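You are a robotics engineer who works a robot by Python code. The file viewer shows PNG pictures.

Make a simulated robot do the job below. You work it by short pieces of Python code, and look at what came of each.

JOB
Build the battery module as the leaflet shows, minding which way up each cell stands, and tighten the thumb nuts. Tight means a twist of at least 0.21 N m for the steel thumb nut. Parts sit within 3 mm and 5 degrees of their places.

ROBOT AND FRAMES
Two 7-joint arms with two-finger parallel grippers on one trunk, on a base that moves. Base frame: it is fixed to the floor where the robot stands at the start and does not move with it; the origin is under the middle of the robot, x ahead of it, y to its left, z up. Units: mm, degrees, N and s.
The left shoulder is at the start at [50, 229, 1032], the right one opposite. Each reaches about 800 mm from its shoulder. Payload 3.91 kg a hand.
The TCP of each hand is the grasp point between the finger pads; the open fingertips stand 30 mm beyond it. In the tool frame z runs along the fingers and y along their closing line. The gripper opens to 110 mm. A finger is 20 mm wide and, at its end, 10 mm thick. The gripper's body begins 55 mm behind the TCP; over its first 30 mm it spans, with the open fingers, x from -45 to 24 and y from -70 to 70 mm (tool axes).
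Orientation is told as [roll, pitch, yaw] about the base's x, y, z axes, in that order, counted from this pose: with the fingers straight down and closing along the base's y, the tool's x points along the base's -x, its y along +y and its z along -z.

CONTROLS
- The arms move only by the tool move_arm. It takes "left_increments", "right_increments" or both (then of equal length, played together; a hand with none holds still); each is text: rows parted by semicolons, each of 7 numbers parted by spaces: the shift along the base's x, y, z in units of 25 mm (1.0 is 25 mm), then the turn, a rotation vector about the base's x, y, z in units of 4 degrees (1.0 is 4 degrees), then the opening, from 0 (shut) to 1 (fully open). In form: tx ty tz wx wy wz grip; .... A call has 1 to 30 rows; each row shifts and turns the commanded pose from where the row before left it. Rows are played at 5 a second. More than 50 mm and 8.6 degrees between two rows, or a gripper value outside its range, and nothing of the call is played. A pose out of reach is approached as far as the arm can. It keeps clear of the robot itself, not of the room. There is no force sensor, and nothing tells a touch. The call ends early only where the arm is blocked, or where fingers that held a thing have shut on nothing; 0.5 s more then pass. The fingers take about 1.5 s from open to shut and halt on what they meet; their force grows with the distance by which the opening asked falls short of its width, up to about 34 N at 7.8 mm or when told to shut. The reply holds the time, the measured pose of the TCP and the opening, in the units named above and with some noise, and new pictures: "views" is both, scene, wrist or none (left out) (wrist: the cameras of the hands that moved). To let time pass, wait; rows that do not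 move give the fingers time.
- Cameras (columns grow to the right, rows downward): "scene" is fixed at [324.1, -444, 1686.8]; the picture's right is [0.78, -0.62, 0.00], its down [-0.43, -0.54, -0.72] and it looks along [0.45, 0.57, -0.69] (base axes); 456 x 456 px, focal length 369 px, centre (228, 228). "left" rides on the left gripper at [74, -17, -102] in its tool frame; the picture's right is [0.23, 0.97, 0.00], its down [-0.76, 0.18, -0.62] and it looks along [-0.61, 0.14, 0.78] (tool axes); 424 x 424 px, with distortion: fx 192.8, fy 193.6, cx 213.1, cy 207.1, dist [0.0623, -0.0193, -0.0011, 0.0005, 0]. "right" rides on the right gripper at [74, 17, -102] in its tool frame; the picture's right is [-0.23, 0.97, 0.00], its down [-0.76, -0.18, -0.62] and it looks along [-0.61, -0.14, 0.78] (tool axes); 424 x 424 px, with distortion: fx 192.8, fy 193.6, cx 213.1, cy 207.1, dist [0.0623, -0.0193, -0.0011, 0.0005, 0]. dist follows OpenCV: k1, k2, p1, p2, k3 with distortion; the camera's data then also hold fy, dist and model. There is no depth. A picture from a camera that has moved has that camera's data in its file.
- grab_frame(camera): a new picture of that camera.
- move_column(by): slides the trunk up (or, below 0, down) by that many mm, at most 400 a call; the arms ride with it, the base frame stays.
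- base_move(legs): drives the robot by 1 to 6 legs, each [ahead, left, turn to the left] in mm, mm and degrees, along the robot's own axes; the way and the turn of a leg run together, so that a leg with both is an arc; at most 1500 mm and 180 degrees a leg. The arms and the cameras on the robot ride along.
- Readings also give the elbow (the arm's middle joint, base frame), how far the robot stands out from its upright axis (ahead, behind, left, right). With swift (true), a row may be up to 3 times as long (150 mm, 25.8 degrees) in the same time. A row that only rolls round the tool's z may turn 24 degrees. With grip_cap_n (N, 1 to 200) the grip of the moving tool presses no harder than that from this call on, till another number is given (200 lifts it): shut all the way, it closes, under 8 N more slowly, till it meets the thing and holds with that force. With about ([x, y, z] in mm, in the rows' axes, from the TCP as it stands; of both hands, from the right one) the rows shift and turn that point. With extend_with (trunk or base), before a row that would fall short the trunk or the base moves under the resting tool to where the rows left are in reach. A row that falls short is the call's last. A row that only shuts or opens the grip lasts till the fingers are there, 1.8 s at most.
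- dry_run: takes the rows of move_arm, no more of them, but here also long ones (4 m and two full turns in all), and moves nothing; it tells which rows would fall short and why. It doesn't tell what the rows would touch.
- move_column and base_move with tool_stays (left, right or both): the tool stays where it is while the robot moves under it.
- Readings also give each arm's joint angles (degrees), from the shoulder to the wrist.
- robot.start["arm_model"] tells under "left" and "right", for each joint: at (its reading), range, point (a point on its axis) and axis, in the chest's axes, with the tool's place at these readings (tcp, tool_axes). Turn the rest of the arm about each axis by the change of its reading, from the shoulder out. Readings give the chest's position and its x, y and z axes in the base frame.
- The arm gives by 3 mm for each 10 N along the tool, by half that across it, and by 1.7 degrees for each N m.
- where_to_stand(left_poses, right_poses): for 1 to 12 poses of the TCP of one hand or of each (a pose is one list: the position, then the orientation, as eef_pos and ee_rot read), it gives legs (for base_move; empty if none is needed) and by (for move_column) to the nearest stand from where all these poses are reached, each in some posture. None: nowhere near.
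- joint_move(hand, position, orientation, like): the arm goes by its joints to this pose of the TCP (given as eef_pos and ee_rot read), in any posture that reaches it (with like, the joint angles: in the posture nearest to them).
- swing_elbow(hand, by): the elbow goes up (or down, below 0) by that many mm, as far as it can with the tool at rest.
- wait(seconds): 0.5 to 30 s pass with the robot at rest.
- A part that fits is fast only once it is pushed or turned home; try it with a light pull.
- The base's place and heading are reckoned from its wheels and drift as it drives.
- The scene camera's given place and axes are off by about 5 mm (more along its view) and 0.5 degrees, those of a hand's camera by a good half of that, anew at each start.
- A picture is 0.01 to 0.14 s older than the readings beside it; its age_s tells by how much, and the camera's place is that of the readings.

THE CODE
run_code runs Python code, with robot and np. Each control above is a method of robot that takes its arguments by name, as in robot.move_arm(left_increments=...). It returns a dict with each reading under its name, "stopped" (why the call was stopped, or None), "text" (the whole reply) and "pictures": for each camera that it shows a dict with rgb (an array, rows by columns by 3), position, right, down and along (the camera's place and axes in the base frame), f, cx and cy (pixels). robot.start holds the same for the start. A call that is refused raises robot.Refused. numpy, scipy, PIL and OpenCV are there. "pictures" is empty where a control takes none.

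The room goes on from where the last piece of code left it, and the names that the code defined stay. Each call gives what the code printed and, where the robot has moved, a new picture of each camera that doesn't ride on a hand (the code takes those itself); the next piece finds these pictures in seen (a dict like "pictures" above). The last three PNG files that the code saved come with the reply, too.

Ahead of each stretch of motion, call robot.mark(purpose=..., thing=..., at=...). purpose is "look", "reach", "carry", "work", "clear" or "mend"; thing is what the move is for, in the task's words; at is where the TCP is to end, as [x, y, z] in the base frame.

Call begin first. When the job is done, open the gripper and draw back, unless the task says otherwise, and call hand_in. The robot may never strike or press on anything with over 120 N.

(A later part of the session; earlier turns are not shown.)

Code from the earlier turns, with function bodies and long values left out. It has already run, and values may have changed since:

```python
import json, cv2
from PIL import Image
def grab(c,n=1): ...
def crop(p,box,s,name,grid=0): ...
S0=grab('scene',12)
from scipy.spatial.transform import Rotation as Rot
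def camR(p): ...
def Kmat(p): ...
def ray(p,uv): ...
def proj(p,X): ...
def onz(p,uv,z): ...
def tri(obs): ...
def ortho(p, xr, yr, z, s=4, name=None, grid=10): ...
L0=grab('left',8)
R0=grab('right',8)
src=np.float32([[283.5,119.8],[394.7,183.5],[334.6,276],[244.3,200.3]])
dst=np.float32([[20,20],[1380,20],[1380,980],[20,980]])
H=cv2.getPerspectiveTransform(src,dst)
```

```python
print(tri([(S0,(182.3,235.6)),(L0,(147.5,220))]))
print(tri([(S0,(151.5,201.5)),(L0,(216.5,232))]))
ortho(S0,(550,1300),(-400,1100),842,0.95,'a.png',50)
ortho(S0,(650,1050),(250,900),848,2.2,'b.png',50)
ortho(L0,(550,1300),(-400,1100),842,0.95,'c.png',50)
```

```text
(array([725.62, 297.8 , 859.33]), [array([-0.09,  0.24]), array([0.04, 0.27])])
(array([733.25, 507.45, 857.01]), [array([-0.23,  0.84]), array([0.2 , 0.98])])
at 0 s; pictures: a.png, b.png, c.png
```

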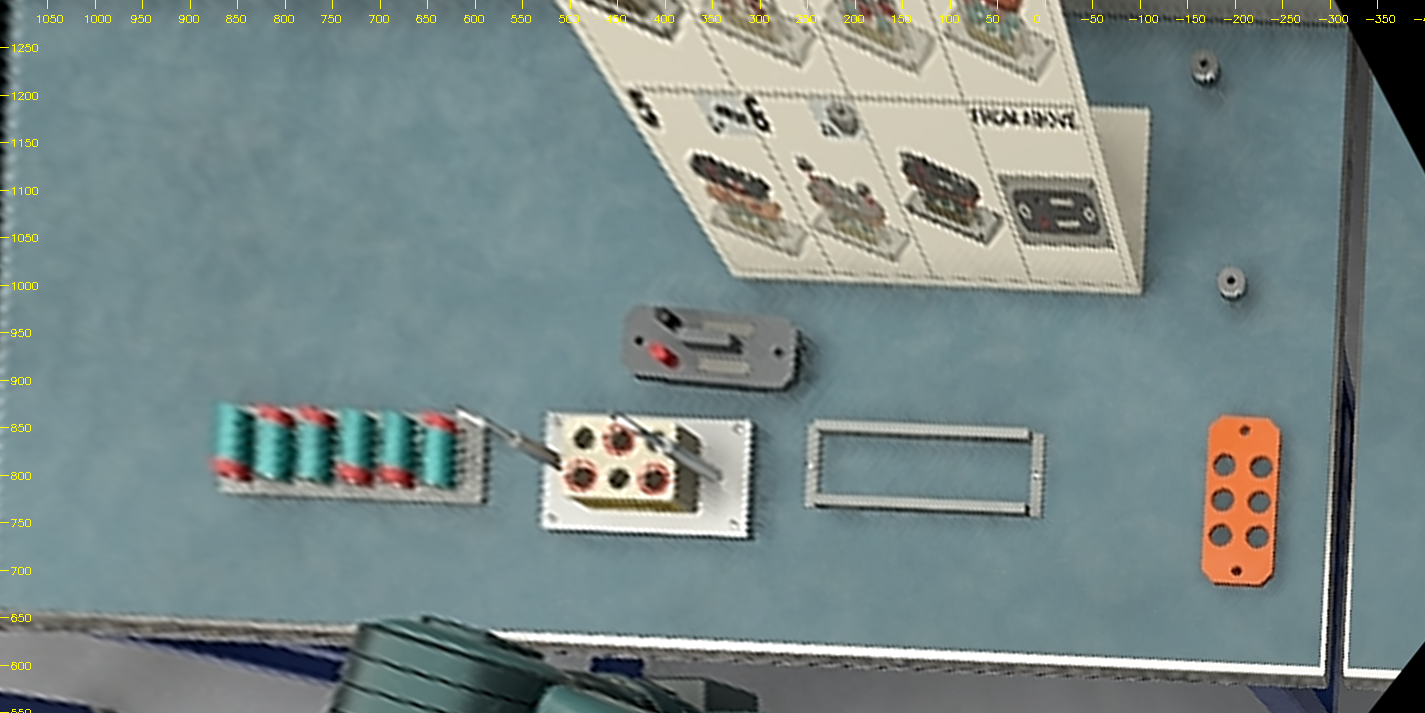

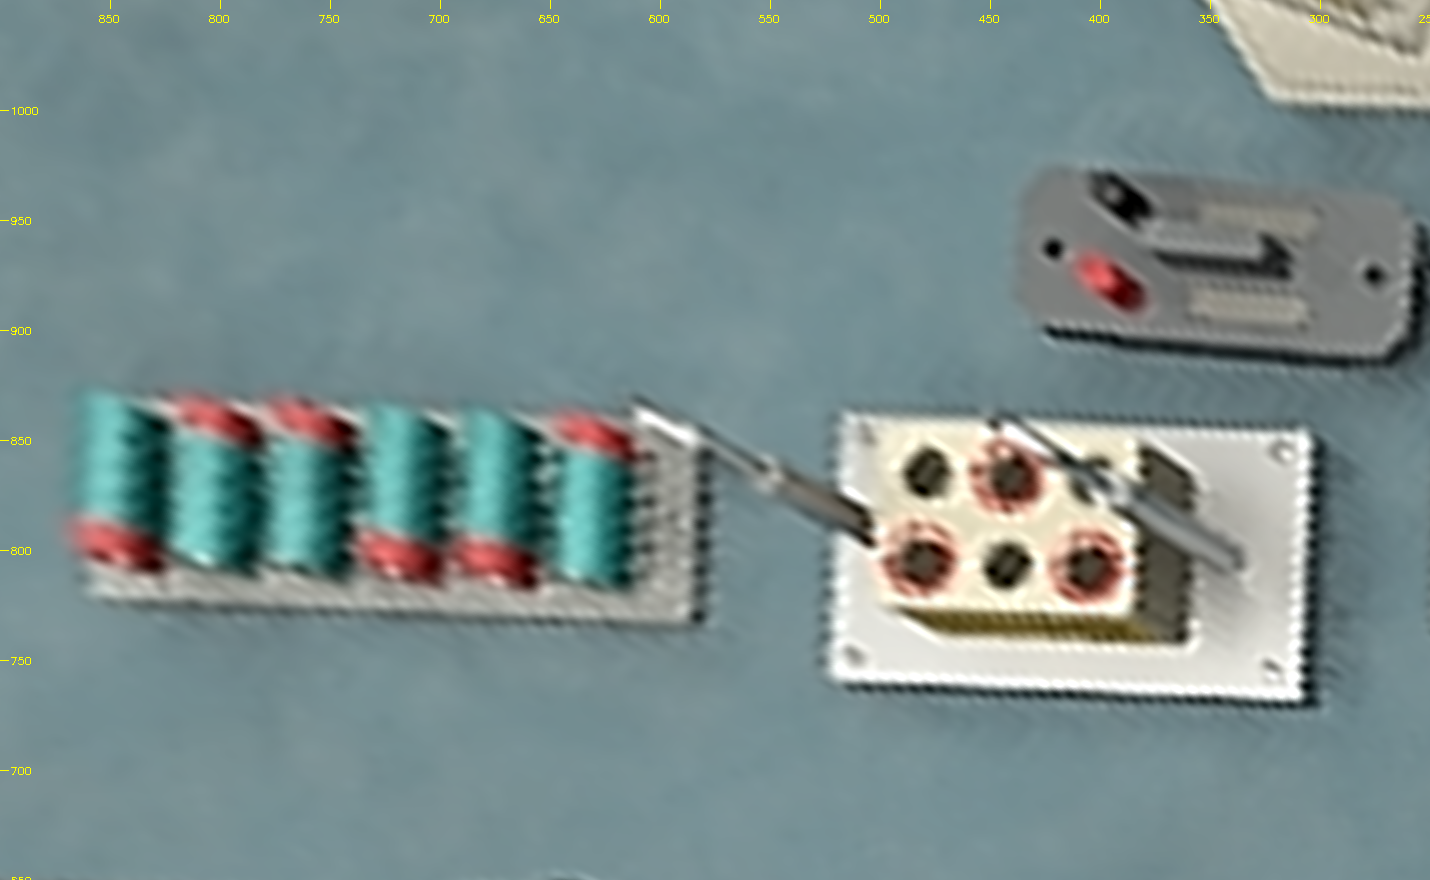

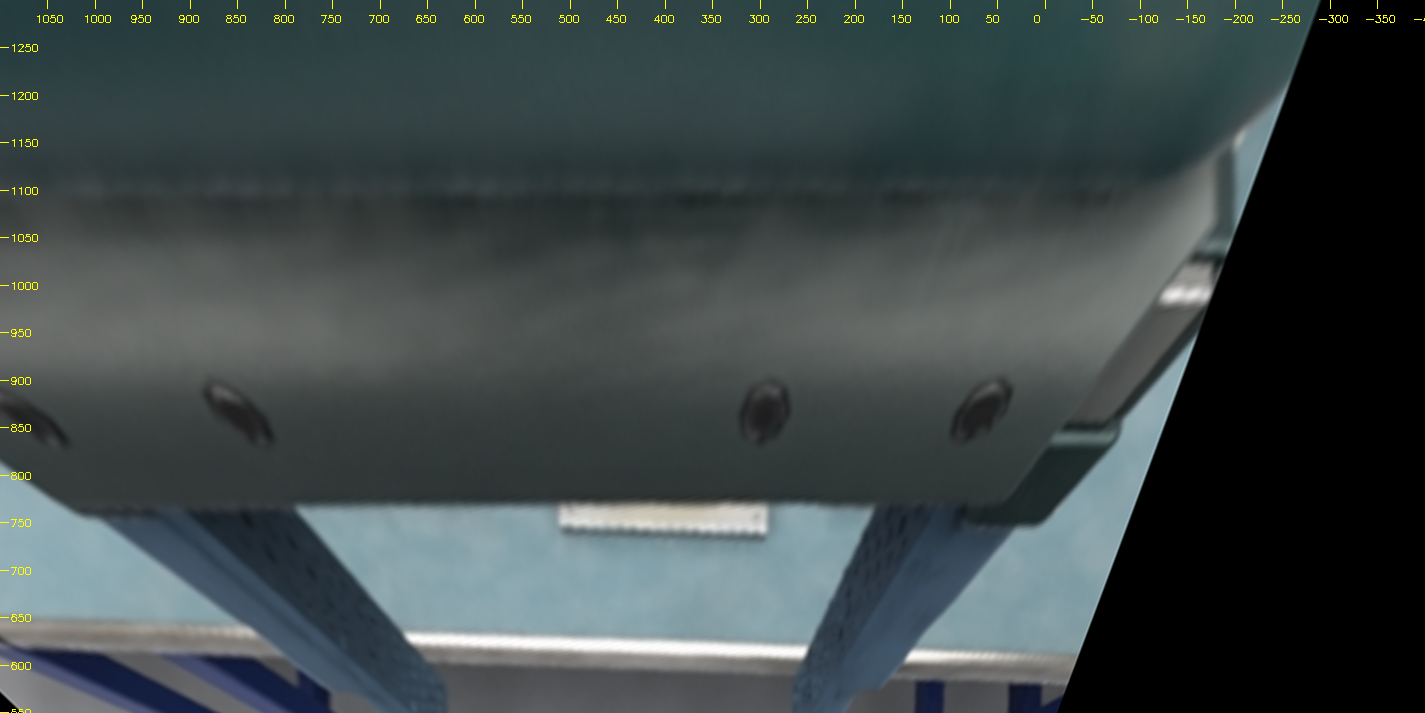

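```python
from scipy.optimize import least_squares
AM=robot.start['arm_model']
R0tool=np.diag([-1.,1,-1])
def rpy2R(r): return Rot.from_euler('xyz',r,degrees=True).as_matrix()@R0tool
def R2rpy(R): return Rot.from_matrix(R@R0tool.T).as_euler('xyz',degrees=True)
def rv(v): return Rot.from_rotvec(np.radians(v)).as_matrix()
def fk(h,q,full=False):
    m=AM[h];R=np.eye(3);t=np.zeros(3);pts=[];axs=[]
    for i in range(7):
        a=np.array(m['axis'][i]);a/=np.linalg.norm(a);p=np.array(m['point'][i])
        pts.append(R@p+t);axs.append(R@a)
        Ri=cv2.Rodrigues(a*np.radians(q[i]-m['at'][i]))[0]
        t=t+R@(p-Ri@p);R=R@Ri
    P=R@np.array(m['tcp'])+t;Rt=R@np.array(m['tool_axes']).T
    return (P,Rt,np.array(pts),np.array(axs)) if full else (P,Rt)
def ik(h,P,R,q0,it=60,ns=0.3):
    rg=np.array(AM[h]['range']);mid=rg.mean(1);hw=(rg[:,1]-rg[:,0])/2;q=np.array(q0,float)
    for k in range(it):
        p,Rt,pts,axs=fk(h,q,True)
        e=np.r_[(P-p)/300,cv2.Rodrigues(R@Rt.T)[0].ravel()]
        J=np.r_[np.cross(axs,p-pts).T/300,axs.T]
        Ji=J.T@np.linalg.inv(J@J.T+1e-4*np.eye(6))
        dq=Ji@e
        if k<it-8:
            u=(q-mid)/hw; dq+=(np.eye(7)-Ji@J)@(-ns*u**5)
        n=np.abs(dq).max()
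        if n>.3: dq*=.3/n
        q=np.clip(q+np.degrees(dq),rg[:,0],rg[:,1])
    p,Rt,pts,axs=fk(h,q,True)
    err=np.linalg.norm(P-p)+300*np.linalg.norm(cv2.Rodrigues(R@Rt.T)[0])
    return q,err,np.minimum(q-rg[:,0],rg[:,1]-q).min(),pts[3]
Rplace=rv([0,-45,0])@R0tool; print(Rplace)
Rgrasp=Rplace@rv([0,0,180]); print(R2rpy(Rgrasp))
for stand in [(300,330,1180),(330,330,1230),(330,400,1200)]:
    c=np.array(stand,float);print(stand)
    for nm,P,R,h,q0 in [('g1',(770,620,880),Rgrasp,'left',[0,40,0,90,0,0,-140]),('g6',(775,825,880),Rgrasp,'left',[0,40,0,90,0,0,-140]),
      ('g1',(770,620,880),Rgrasp,'left',[0,40,0,90,90,-40,100]),('g6',(775,825,880),Rgrasp,'left',[0,40,0,90,90,-40,100]),
      ('p1',(760,378,925),Rplace,'left',[0,40,0,90,90,-40,-60]),('p6',(800,454,980),Rplace,'left',[0,40,0,90,90,-40,-60]),
      ('lidL',(925,335,890),rpy2R([0,0,-90]),'left',[30,40,0,60,90,-60,0]),
      ('nutL',(800,490,980),rpy2R([0,0,0]),'left',[30,40,0,60,90,-60,0]),
      ('plate',(770,-205,876),rpy2R([0,0,0]),'right',[60,30,-50,60,-60,80,-60]),
      ('plate2',(798,416,1000),rpy2R([0,0,90]),'right',[60,30,-50,60,-60,80,-60]),
      ('lidR',(925,335,890),rpy2R([0,0,90]),'right',[60,30,-50,60,-60,80,-60]),
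      ('nutR',(796,340,980),rpy2R([0,0,0]),'right',[60,30,-50,60,-60,80,-60])]:
        q,e,m,el=ik(h,np.array(P)-c,R,q0);print(' ',nm,np.round(q),round(e,1),round(m),np.round(el+c))
print(onz(R0,(148,8),100),onz(R0,(148,8),250))
for i in range(4):
    r=robot.grab_frame(camera='left');print(r['text'] if i==0 else '',r['pictures']['left']['position'],r['pictures']['left']['along']*100)
```

```text
[[-0.71  0.    0.71]
 [ 0.    1.    0.  ]
 [-0.71  0.   -0.71]]
[  0.  45. 180.]
(300, 330, 1180)
  g1 [  37.   67.  -63.  121.   20.  -56. -112.] 0.0 23 [ 438.  838. 1076.]
  g6 [  31.   86.  -59.   99.   54.  -21. -145.] 0.0 27 [ 378.  867. 1154.]
  g1 [  6. -15.  23. 121.   3. -80. 153.] 0.0 8 [401. 485. 883.]
  g6 [ 26.   2.  54.  99.  16. -89. 128.] 0.0 25 [495. 585. 907.]
  p1 [ 19.   4. -41. 117. -14. -95.  38.] 0.0 20 [464. 567. 891.]
  p6 [ 34.  21. -39. 120.   9. -98.  44.] 0.0 17 [526. 660. 945.]
  lidL [ 76. -12. -67.  19.  60. -85. -60.] 24.0 11 [ 642.  474. 1114.]
  nutL [ 92.  36. -94.  91.  91. -87.  55.] 0.0 28 [ 613.  725. 1186.]
  plate [  72.   68.  -85.   66.  -92.   76. -172.] 48.9 0 [ 479. -178. 1139.]
  plate2 [  98.   -6. -101.   60.  -77.   83.  155.] 0.0 17 [ 653.  154. 1220.]
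  lidR [  79.  -12.  -84.   19. -102.   83.  122.] 24.5 11 [ 643.  187. 1124.]
  nutR [  95.    9.  -99.   76.  -83.   83. -114.] 0.0 32 [ 659.   75. 1204.]
(330, 330, 1230)
  g1 [  24.   66.  -59.  120.    9.  -53. -107.] 0.0 24 [ 446.  835. 1105.]
  g6 [  24.   86.  -62.   98.   30.  -14. -122.] 0.0 46 [ 405.  867. 1196.]
  g1 [ -3. -15.  23. 120.   8. -70. 151.] 0.0 8 [381. 485. 928.]
  g6 [ 16.   2.  53.  98.  24. -82. 127.] 0.0 25 [477. 585. 936.]
  p1 [  9.   5. -43. 118. -20. -87.  40.] 0.0 26 [441. 574. 926.]
  p6 [ 17.  14. -32. 123.  -4. -92.  34.] 0.0 21 [484. 623. 945.]
  lidL [ 72. -13. -74.  19.  65. -80. -58.] 0.0 10 [ 665.  473. 1142.]
  nutL [ 84.  39. -93.  98.  84. -84.  60.] 0.0 31 [ 632.  738. 1202.]
  plate [  62.   70.  -82.   70.  -93.   69. -172.] 43.2 0 [ 490. -184. 1174.]
  plate2 [ 91.  -3. -99.  69. -86.  82. 162.] 0.0 10 [ 688.  139. 1230.]
  lidR [ 75. -18. -89.   9. -98.  76. 118.] 0.7 5 [ 659.  215. 1153.]
  nutR [  89.   10. -100.   83.  -89.   80. -107.] 0.0 33 [ 688.   64. 1224.]
(330, 400, 1200)
  g1 [  32.   57.  -65.  125.    9.  -68. -107.] 0.0 19 [ 486.  879. 1049.]
  g6 [  13.   85.  -46.  112.   25.  -29. -116.] 0.0 32 [ 403.  936. 1161.]
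  g1 [ -6. -19.   9. 125.  -5. -72. 161.] 0.0 4 [370. 530. 906.]
  g6 [ 13.  -6.  46. 112.  19. -85. 136.] 0.0 17 [461. 613. 901.]
  p1 [ 17.  -3. -51. 111. -23. -95.  45.] 0.0 20 [484. 596. 909.]
  p6 [  24.    4.  -40.  119.  -10. -100.   37.] 0.0 15 [522. 637. 924.]
  lidL [ 73. -16. -69.  19.  59. -84. -53.] 62.9 7 [ 662.  525. 1123.]
  nutL [ 90.  28. -95.  95.  89. -85.  67.] 0.0 30 [ 663.  756. 1197.]
  plate [  64.   69.  -78.   56.  -90.   74. -172.] 119.0 0 [ 496. -112. 1148.]
  plate2 [  99.    9. -104.   83.  -80.   79.  162.] 0.0 10 [ 686.  142. 1243.]
  lidR [ 79.   5. -93.  43. -95.  79. 129.] 0.0 28 [ 684.  165. 1138.]
  nutR [  94.   23. -100.   93.  -87.   81. -111.] 0.0 34 [ 673.   69. 1215.]
[ 166.73 -214.54  100.  ] [ 189.92 -184.31  250.  ]
taken [ 308.8  396.7 1277. ] [ 60.8   14.19 -78.12]
 [ 308.8  396.7 1277. ] [ 60.8   14.19 -78.12]
 [ 308.8  396.7 1277. ] [ 60.8   14.19 -78.12]
 [ 308.8  396.7 1277. ] [ 60.8   14.19 -78.12]
at 0 s; pictures: none, as the robot has not moved
```

```python
ST={}
def upd(r,show=True):
    for k,v in r.items():
        if k not in('pictures','text'): ST[k]=v
    if show:
        print('t',r.get('t'),'stopped',r.get('stopped'))
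        for h in('left','right'):
            if show is True or show==h: print(h,r[h+'_eef_pos'],r[h+'_ee_rot'],r[h+'_opening'],r[h+'_joint angles'],r[h+'_elbow'])
        if show is True: print(r['robot x, y, heading'],r['chest position'],r['stands out'])
    return r
upd(robot.start,False)
robot.mark(purpose='reach',thing='cells',at=[727,743,1172])
r=upd(robot.base_move(legs=[[345,330,0]]))
print(r['text'])
L1=grab('left',6);R1=grab('right',6);S1=grab('scene',6)
crop(L1,(0,0,424,424),3,'a.png',20);crop(R1,(0,0,424,424),3,'b.png',20);crop(S1,(0,0,456,456),3,'c.png',20)
```

```text
t 3.3 stopped None
left [732.8, 736.5, 1173.5] [-0.2, -0.1, -0.3] 110.1 [-10.4, 133.5, 29.9, 76.3, 130.8, -110.7, 10.0] [457.2, 770.5, 1246.2]
right [765.1, 321.2, 1141.2] [-0.1, 0.2, -0.4] 110.1 [121.5, 7.2, -77.1, 68.7, -64.4, 115.2, -109.1] [655.6, 72.9, 1199.4]
[350.4, 323.9, -0.6] [348.9, 325.2, 1031.1] [462.0, 295.0, 518.0, 315.0]
t: 3.3
left_eef_pos: [732.8, 736.5, 1173.5]
left_ee_rot: [-0.2, -0.1, -0.3]
left_opening: 110.1
left_joint angles: [-10.4, 133.5, 29.9, 76.3, 130.8, -110.7, 10.0]
left_elbow: [457.2, 770.5, 1246.2]
right_eef_pos: [765.1, 321.2, 1141.2]
right_ee_rot: [-0.1, 0.2, -0.4]
right_opening: 110.1
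right_joint angles: [121.5, 7.2, -77.1, 68.7, -64.4, 115.2, -109.1]
right_elbow: [655.6, 72.9, 1199.4]
trunk travel left (down, up): [-252.0, 251.0]
robot x, y, heading: [350.4, 323.9, -0.6]
stands out: [462.0, 295.0, 518.0, 315.0]
chest position: [348.9, 325.2, 1031.1]
chest axes: [[1.0, -0.0059, -0.0007], [0.0059, 1.0, -0.001], [0.0007, 0.001, 1.0]]
at 3 s; pictures: scene, a.png, b.png, c.png
```

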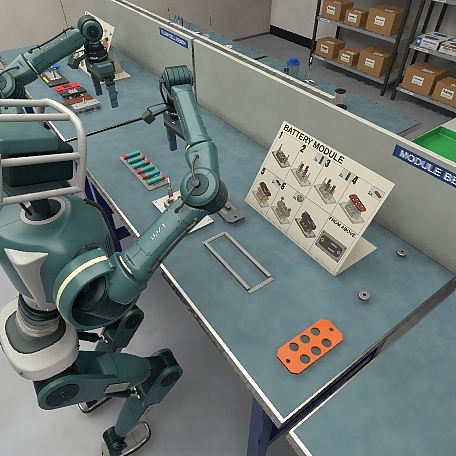

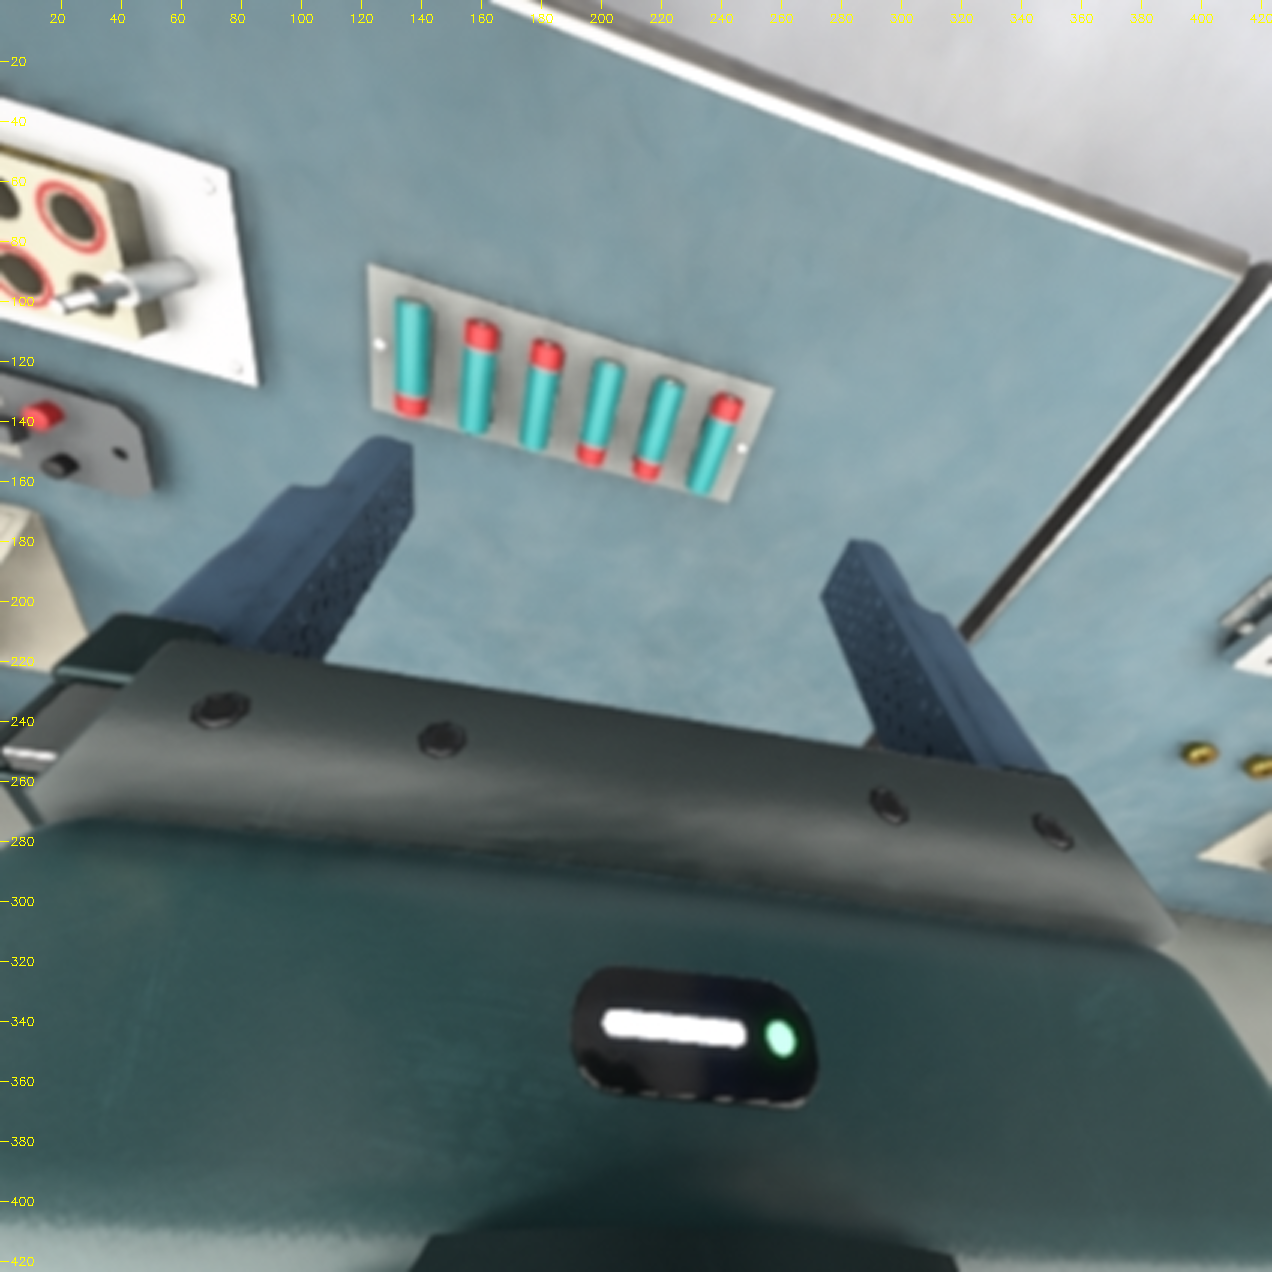

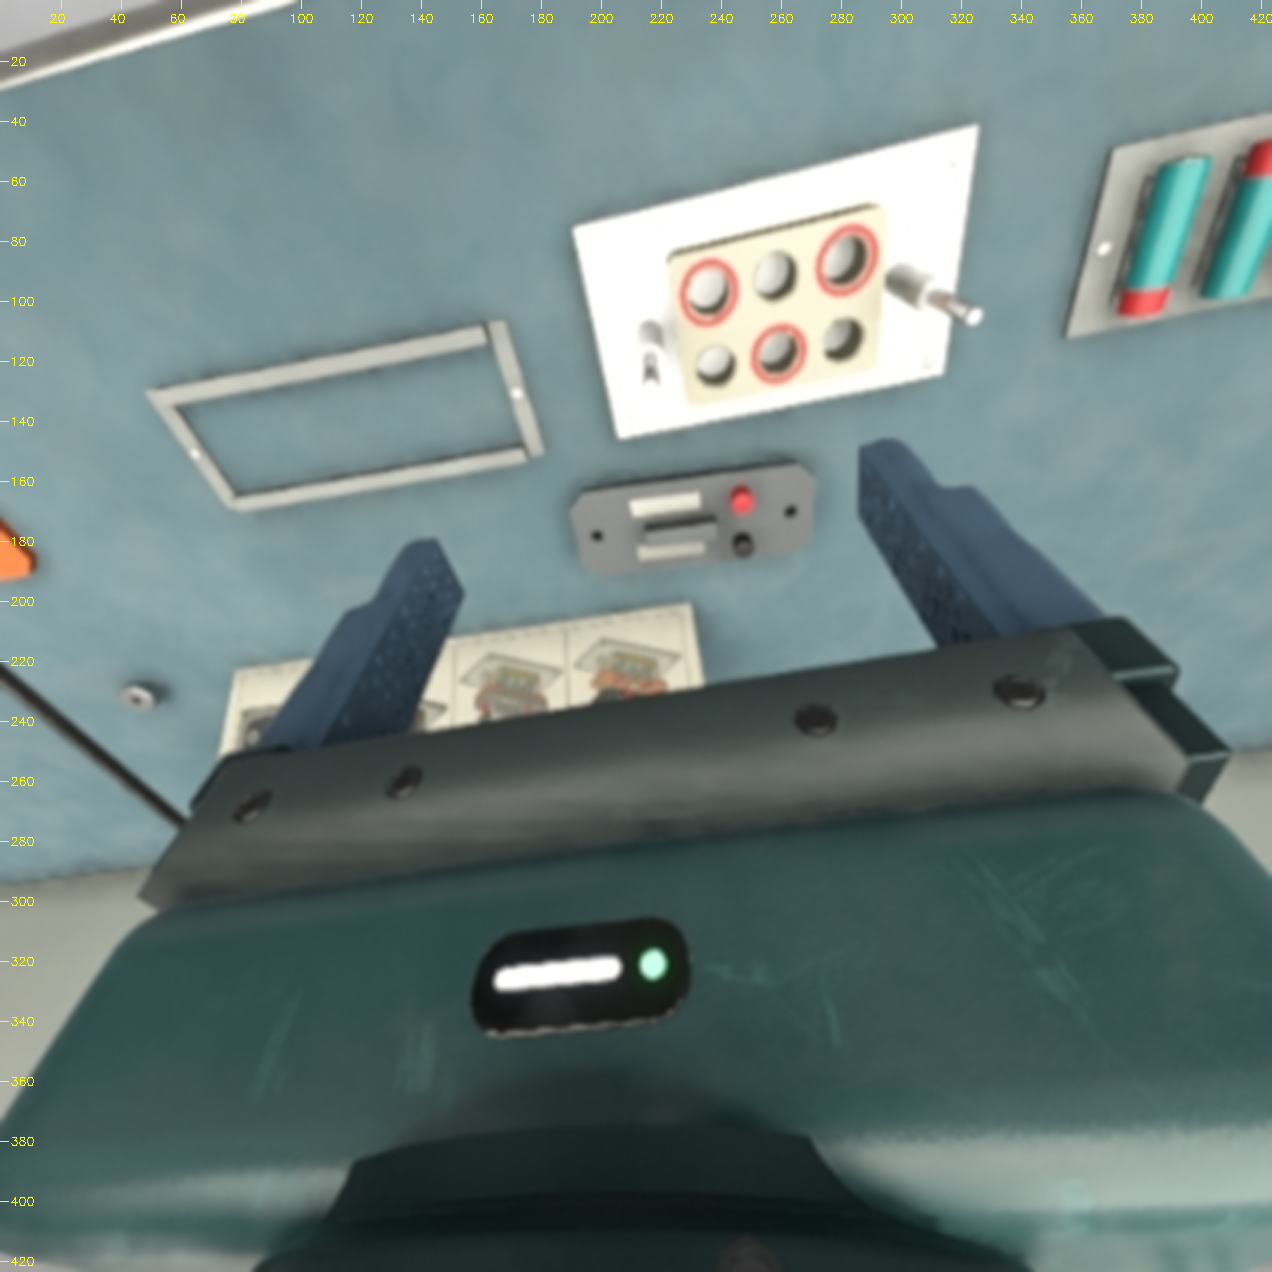

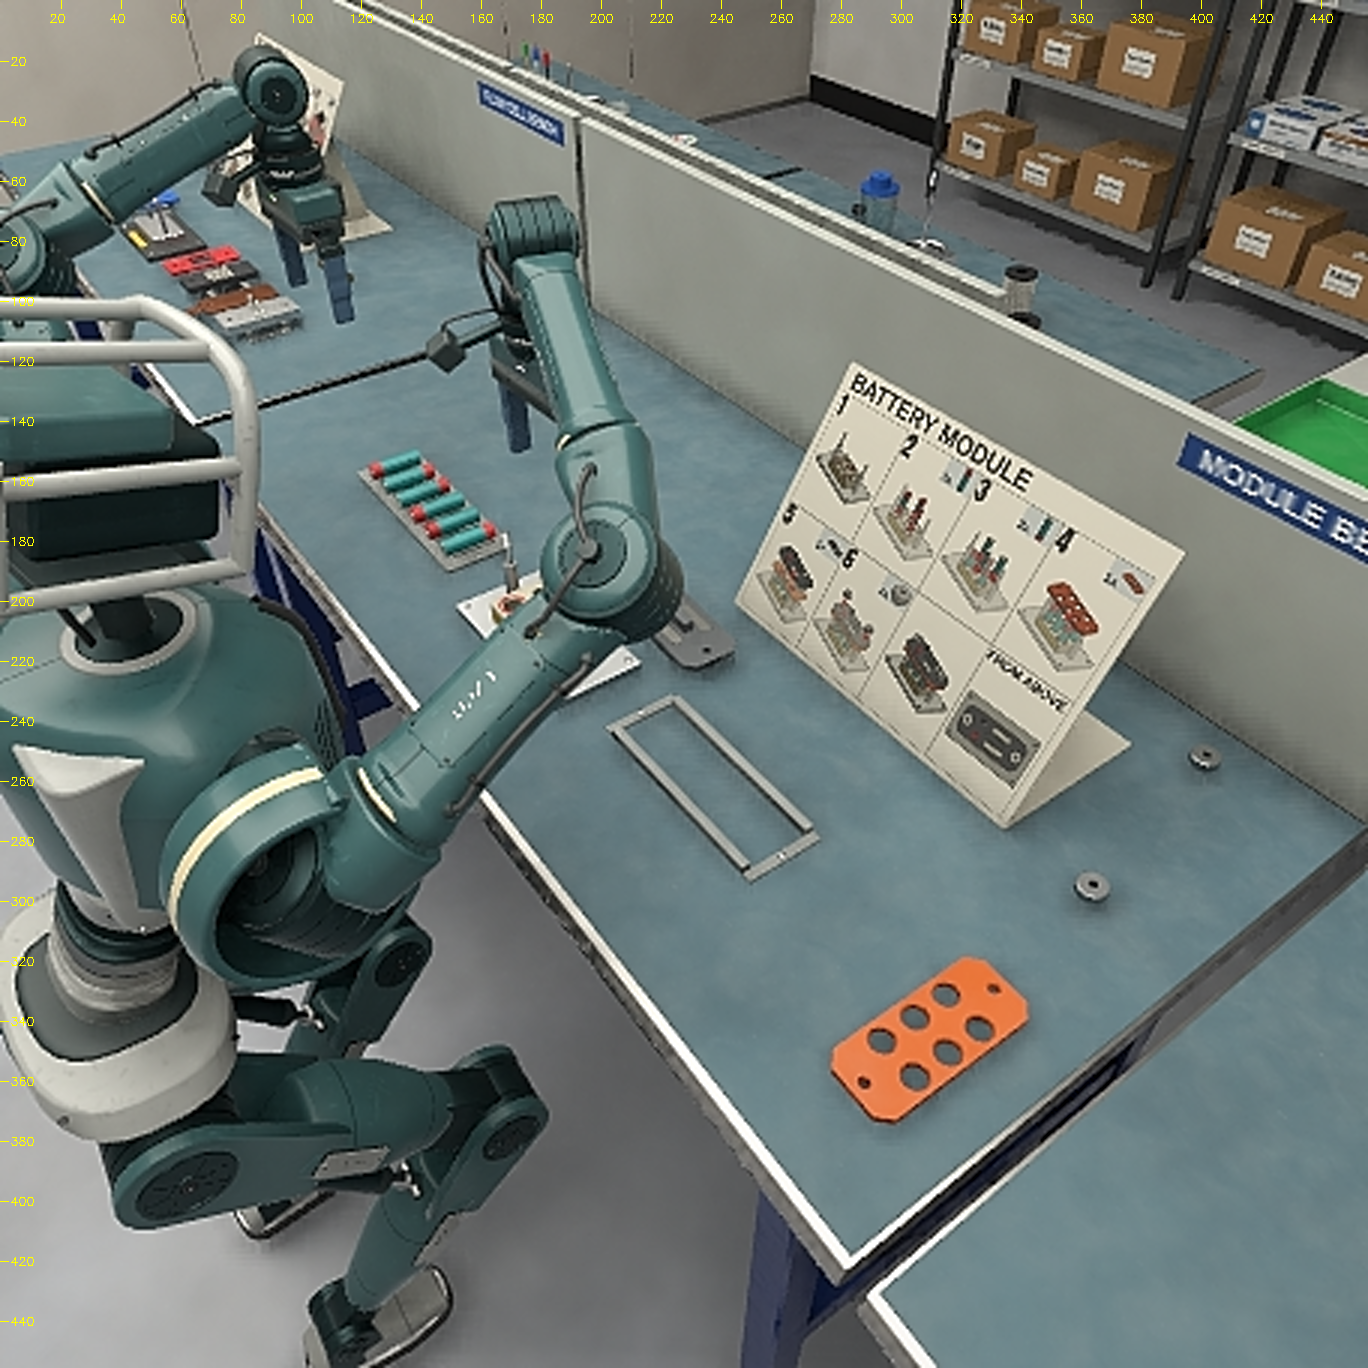

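```python
def chestT(r):
    return np.array(r['chest position']),np.array(r['chest axes']).T
def fkb(h,r):
    c,Rc=chestT(r);P,R=fk(h,r[h+'_joint angles']);return c+Rc@P,Rc@R
LOG=[]
g0=cv2.cvtColor(R1['rgb'],cv2.COLOR_RGB2GRAY).astype(np.float32)[20:140,150:350]
print(R1['position'],R1['along']*100,L1['position'],L1['along']*100)
for i in range(4):
    r=robot.wait(seconds=0.5);upd(r,False)
    p=grab('right');pl=grab('left');LOG.append((r,p,pl))
    g=cv2.cvtColor(p['rgb'],cv2.COLOR_RGB2GRAY).astype(np.float32)[20:140,150:350]
    _,w=cv2.findTransformECC(g0,g,np.eye(2,3,dtype=np.float32),cv2.MOTION_TRANSLATION)
    print(r['t'],r['right_eef_pos'],r['right_ee_rot'],r['chest position'],r['chest axes'][0],r['robot x, y, heading'],r['right_joint angles'])
    print('   ',p['position'],p['along']*100,pl['position'],pl['along']*100,r['left_eef_pos'],w[:,2])
crop(R1,(180,30,340,200),8,'a.png',10);crop(L1,(0,25,150,175),9,'b.png',10);crop(R1,(340,30,424,120),12,'c.png',10)
```

```text
[ 692.3  340.  1243.3] [ 60.51 -14.49 -78.29] [ 658.7  719.5 1275.4] [ 60.67  13.75 -78.3 ]
3.8 [763.5, 319.0, 1143.6] [0.0, 0.1, -0.4] [347.6, 323.5, 1031.5] [1.0, -0.0059, 0.0] [348.9, 324.5, -0.1] [121.5, 7.2, -77.1, 68.7, -64.4, 115.2, -109.0]
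    [ 691.5  337.8 1244.4] [ 60.69 -14.43 -78.16] [ 657.9  718.  1276.2] [ 60.68  14.05 -78.23] [731.0, 734.2, 1173.5] [0.7  0.39]
4.3 [763.7, 319.1, 1143.6] [0.0, 0.1, -0.4] [347.8, 323.7, 1031.5] [1.0, -0.0059, 0.0] [349.1, 324.7, -0.1] [121.5, 7.2, -77.1, 68.7, -64.4, 115.2, -109.0]
    [ 691.8  338.  1244.4] [ 60.68 -14.44 -78.17] [ 658.1  718.2 1276.2] [ 60.68  14.04 -78.24] [731.2, 734.4, 1173.5] [0.65 0.26]
4.8 [763.7, 319.1, 1143.6] [0.0, 0.1, -0.4] [347.8, 323.7, 1031.5] [1.0, -0.0059, 0.0] [349.1, 324.7, -0.1] [121.5, 7.2, -77.1, 68.7, -64.4, 115.2, -109.0]
    [ 691.8  338.  1244.4] [ 60.68 -14.44 -78.17] [ 658.1  718.2 1276.2] [ 60.67  14.03 -78.24] [731.2, 734.4, 1173.5] [0.66 0.23]
5.3 [763.7, 319.2, 1143.6] [0.0, 0.1, -0.4] [347.8, 323.7, 1031.5] [1.0, -0.0059, 0.0] [349.1, 324.7, -0.1] [121.5, 7.2, -77.1, 68.7, -64.4, 115.2, -109.0]
    [ 691.8  338.  1244.4] [ 60.68 -14.44 -78.17] [ 658.1  718.2 1276.2] [ 60.67  14.03 -78.24] [731.2, 734.4, 1173.5] [0.65 0.26]
at 5 s; pictures: scene, a.png, b.png, c.png
```

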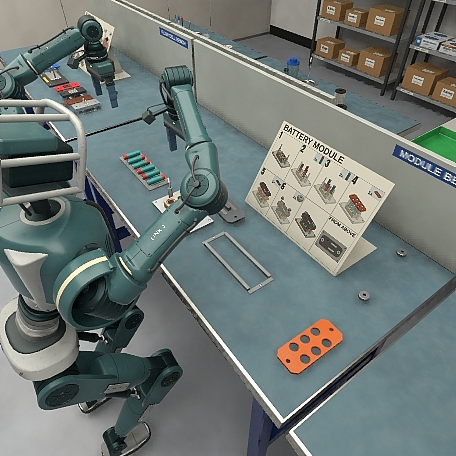

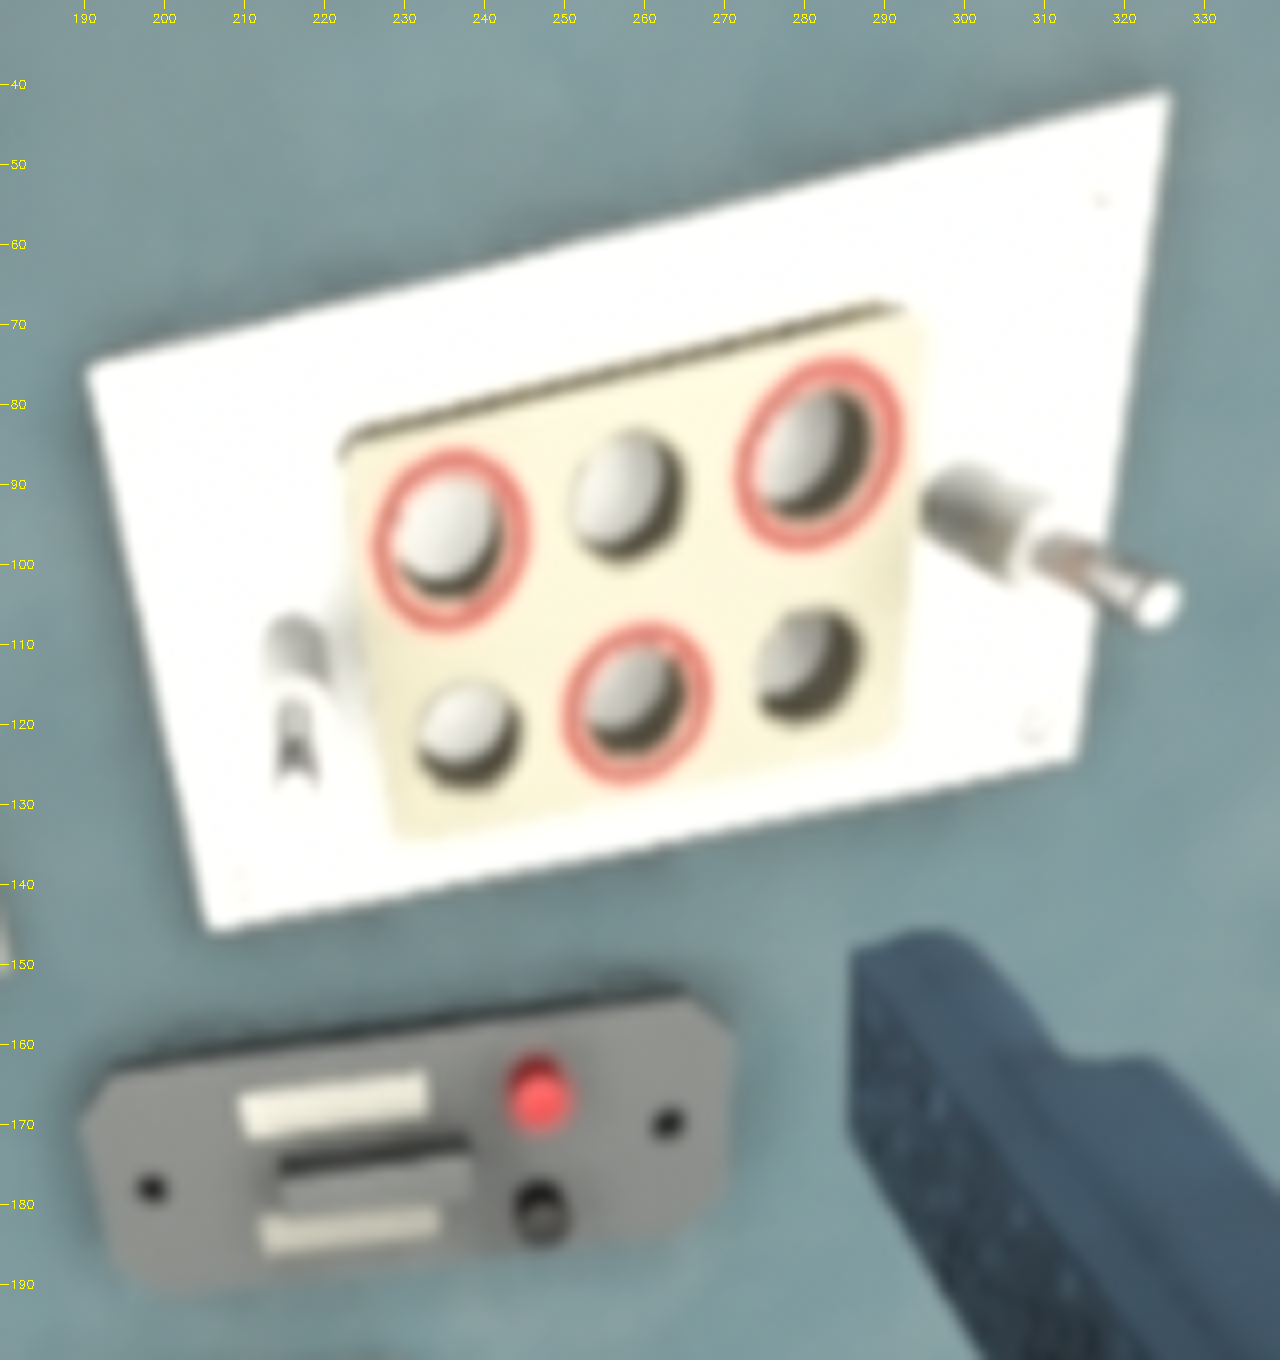

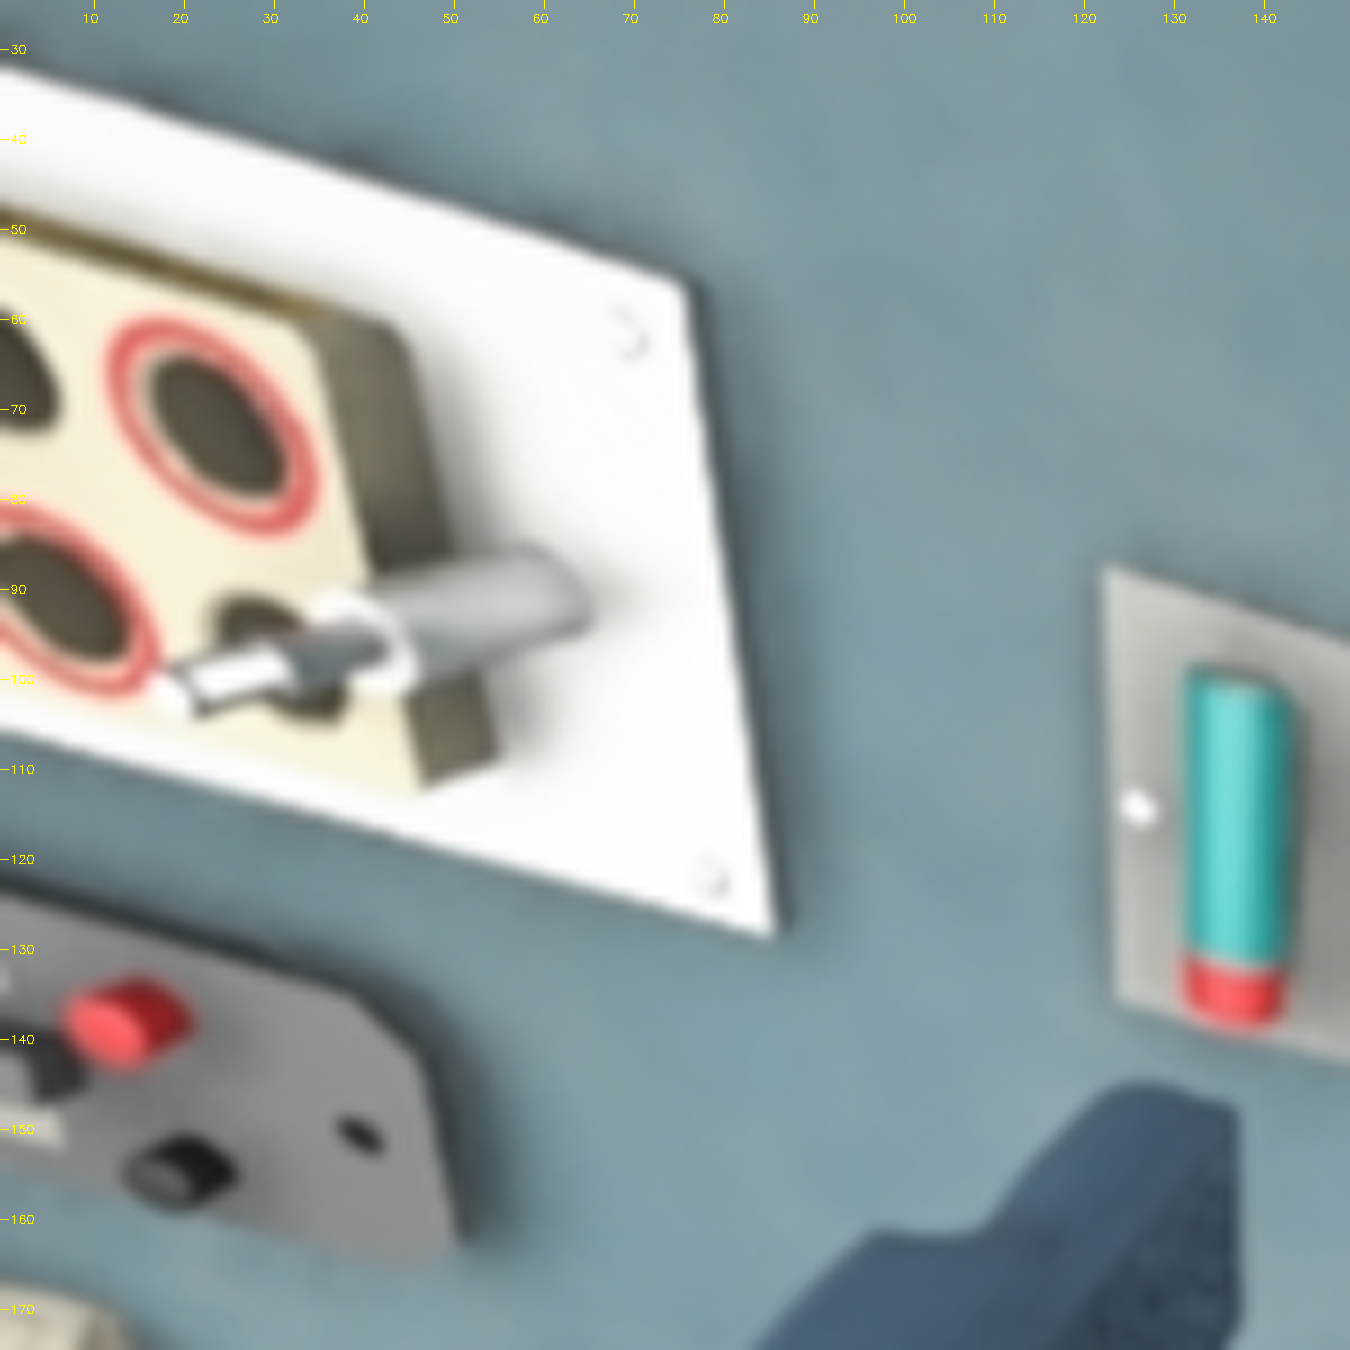

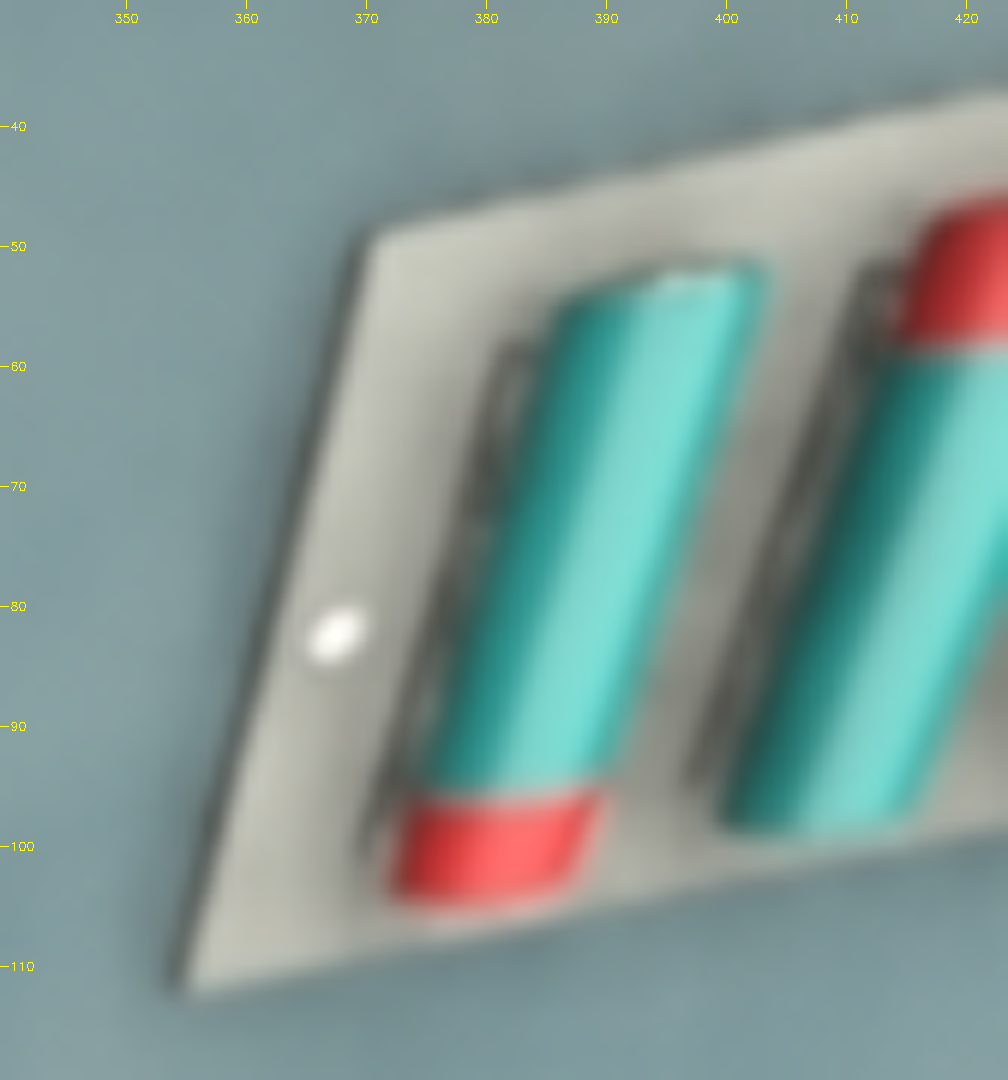

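```python
pairs={'ringFL':((281.8,86.1),(23.1,71.9)),'baseFL':((325.8,41),(76,55.8)),'baseBL':((314,124.6),(86,128.8)),'posttopL':((324.2,105),(19,101.5)),
 'shoulderL':((308.5,97.5),(40,95.7)),'lidholeL':((263,169.9),(39.6,150.7)),'redtop':((246.8,167),(11.6,138.8)),'trayscrew':((367.6,82.4),(126,114.2)),
 'trayFR':((370.5,48.8),(122.2,87.2)),'trayBR':((355,112.3),(123.5,135.5)),'holderBL':((291.7,122.2),(46.5,112.5)),'handleFL':((238.3,173.8),(2.3,141.8))}
for k,(a,b) in pairs.items():
    X,e=tri([(R1,a),(L1,b)]);print(k,X,e)
R2=grab('right',6);L2=grab('left',6)
print(proj(R2,[798,416,875])-proj(R1,[798,416,875]),proj(L2,[798,616,875])-proj(L1,[798,616,875]))
CAMT={'left':(np.array([74,-17,-102.]),None),'right':(np.array([74,17,-102.]),None)}
for h,p in(('left',L0),('right',R0)):
    Rt=np.array(AM[h]['tool_axes']).T
    print(h,(Rt.T@camR(p)).T*100)
    CAMT[h]=(CAMT[h][0],Rt.T@camR(p))
def toolcam(h,p):
    q=dict(p);t,R=CAMT[h];q['position']=t;q['right'],q['down'],q['along']=R.T;return q
def onplane(p,uv,n,d):
    v=np.atleast_2d(ray(p,uv));n=np.array(n,float);t=(d-p['position']@n)/(v@n);o=p['position']+v*t[:,None]
    return o if len(o)>1 else o[0]
crop(L2,(40,135,150,230),10,'a.png',10);crop(L2,(260,170,370,265),10,'b.png',10)
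ortho(L2,(740,900),(550,860),862,4.5,'c.png',10)
```

```text
ringFL [758.86 431.36 890.72] [array([-0.06, -0.58]), array([0.14, 0.57])]
baseFL [722.85 501.09 861.04] [array([ 0.01, -1.46]), array([0.24, 1.29])]
baseBL [840.25 495.72 862.34] [array([-0.03, -0.29]), array([0.01, 0.27])]
posttopL [780.04 465.62 960.75] [array([-0.03, -0.5 ]), array([0.08, 0.47])]
shoulderL [779.76 463.27 914.05] [array([0.03, 0.39]), array([-0.06, -0.37])]
lidholeL [907.69 397.83 869.09] [array([0.01, 0.03]), array([ 0.  , -0.03])]
redtop [885.47 364.23 882.73] [array([0.  , 0.01]), array([-0.  , -0.01])]
trayscrew [794.28 574.04 859.08] [array([ 0.01, -0.63]), array([0.01, 0.51])]
trayFR [750.16 569.27 855.87] [array([ 0.03, -0.54]), array([0.03, 0.44])]
trayBR [838.39 565.66 857.1 ] [array([-0.02, -0.35]), array([-0.01,  0.29])]
holderBL [815.91 447.92 889.14] [array([-0.08, -0.64]), array([0.07, 0.63])]
handleFL [896.07 345.07 883.58] [array([-0.02, -0.08]), array([0.  , 0.09])]
[ 0.62 -0.79] [0.07 0.15]
left [[ 22.81  97.36   0.15]
 [-76.07  17.92 -62.39]
 [-60.77  14.12  78.15]]
right [[-22.73  97.38  -0.03]
 [-76.21 -17.81 -62.24]
 [-60.62 -14.12  78.27]]
at 5 s; pictures: a.png, b.png, c.png
```

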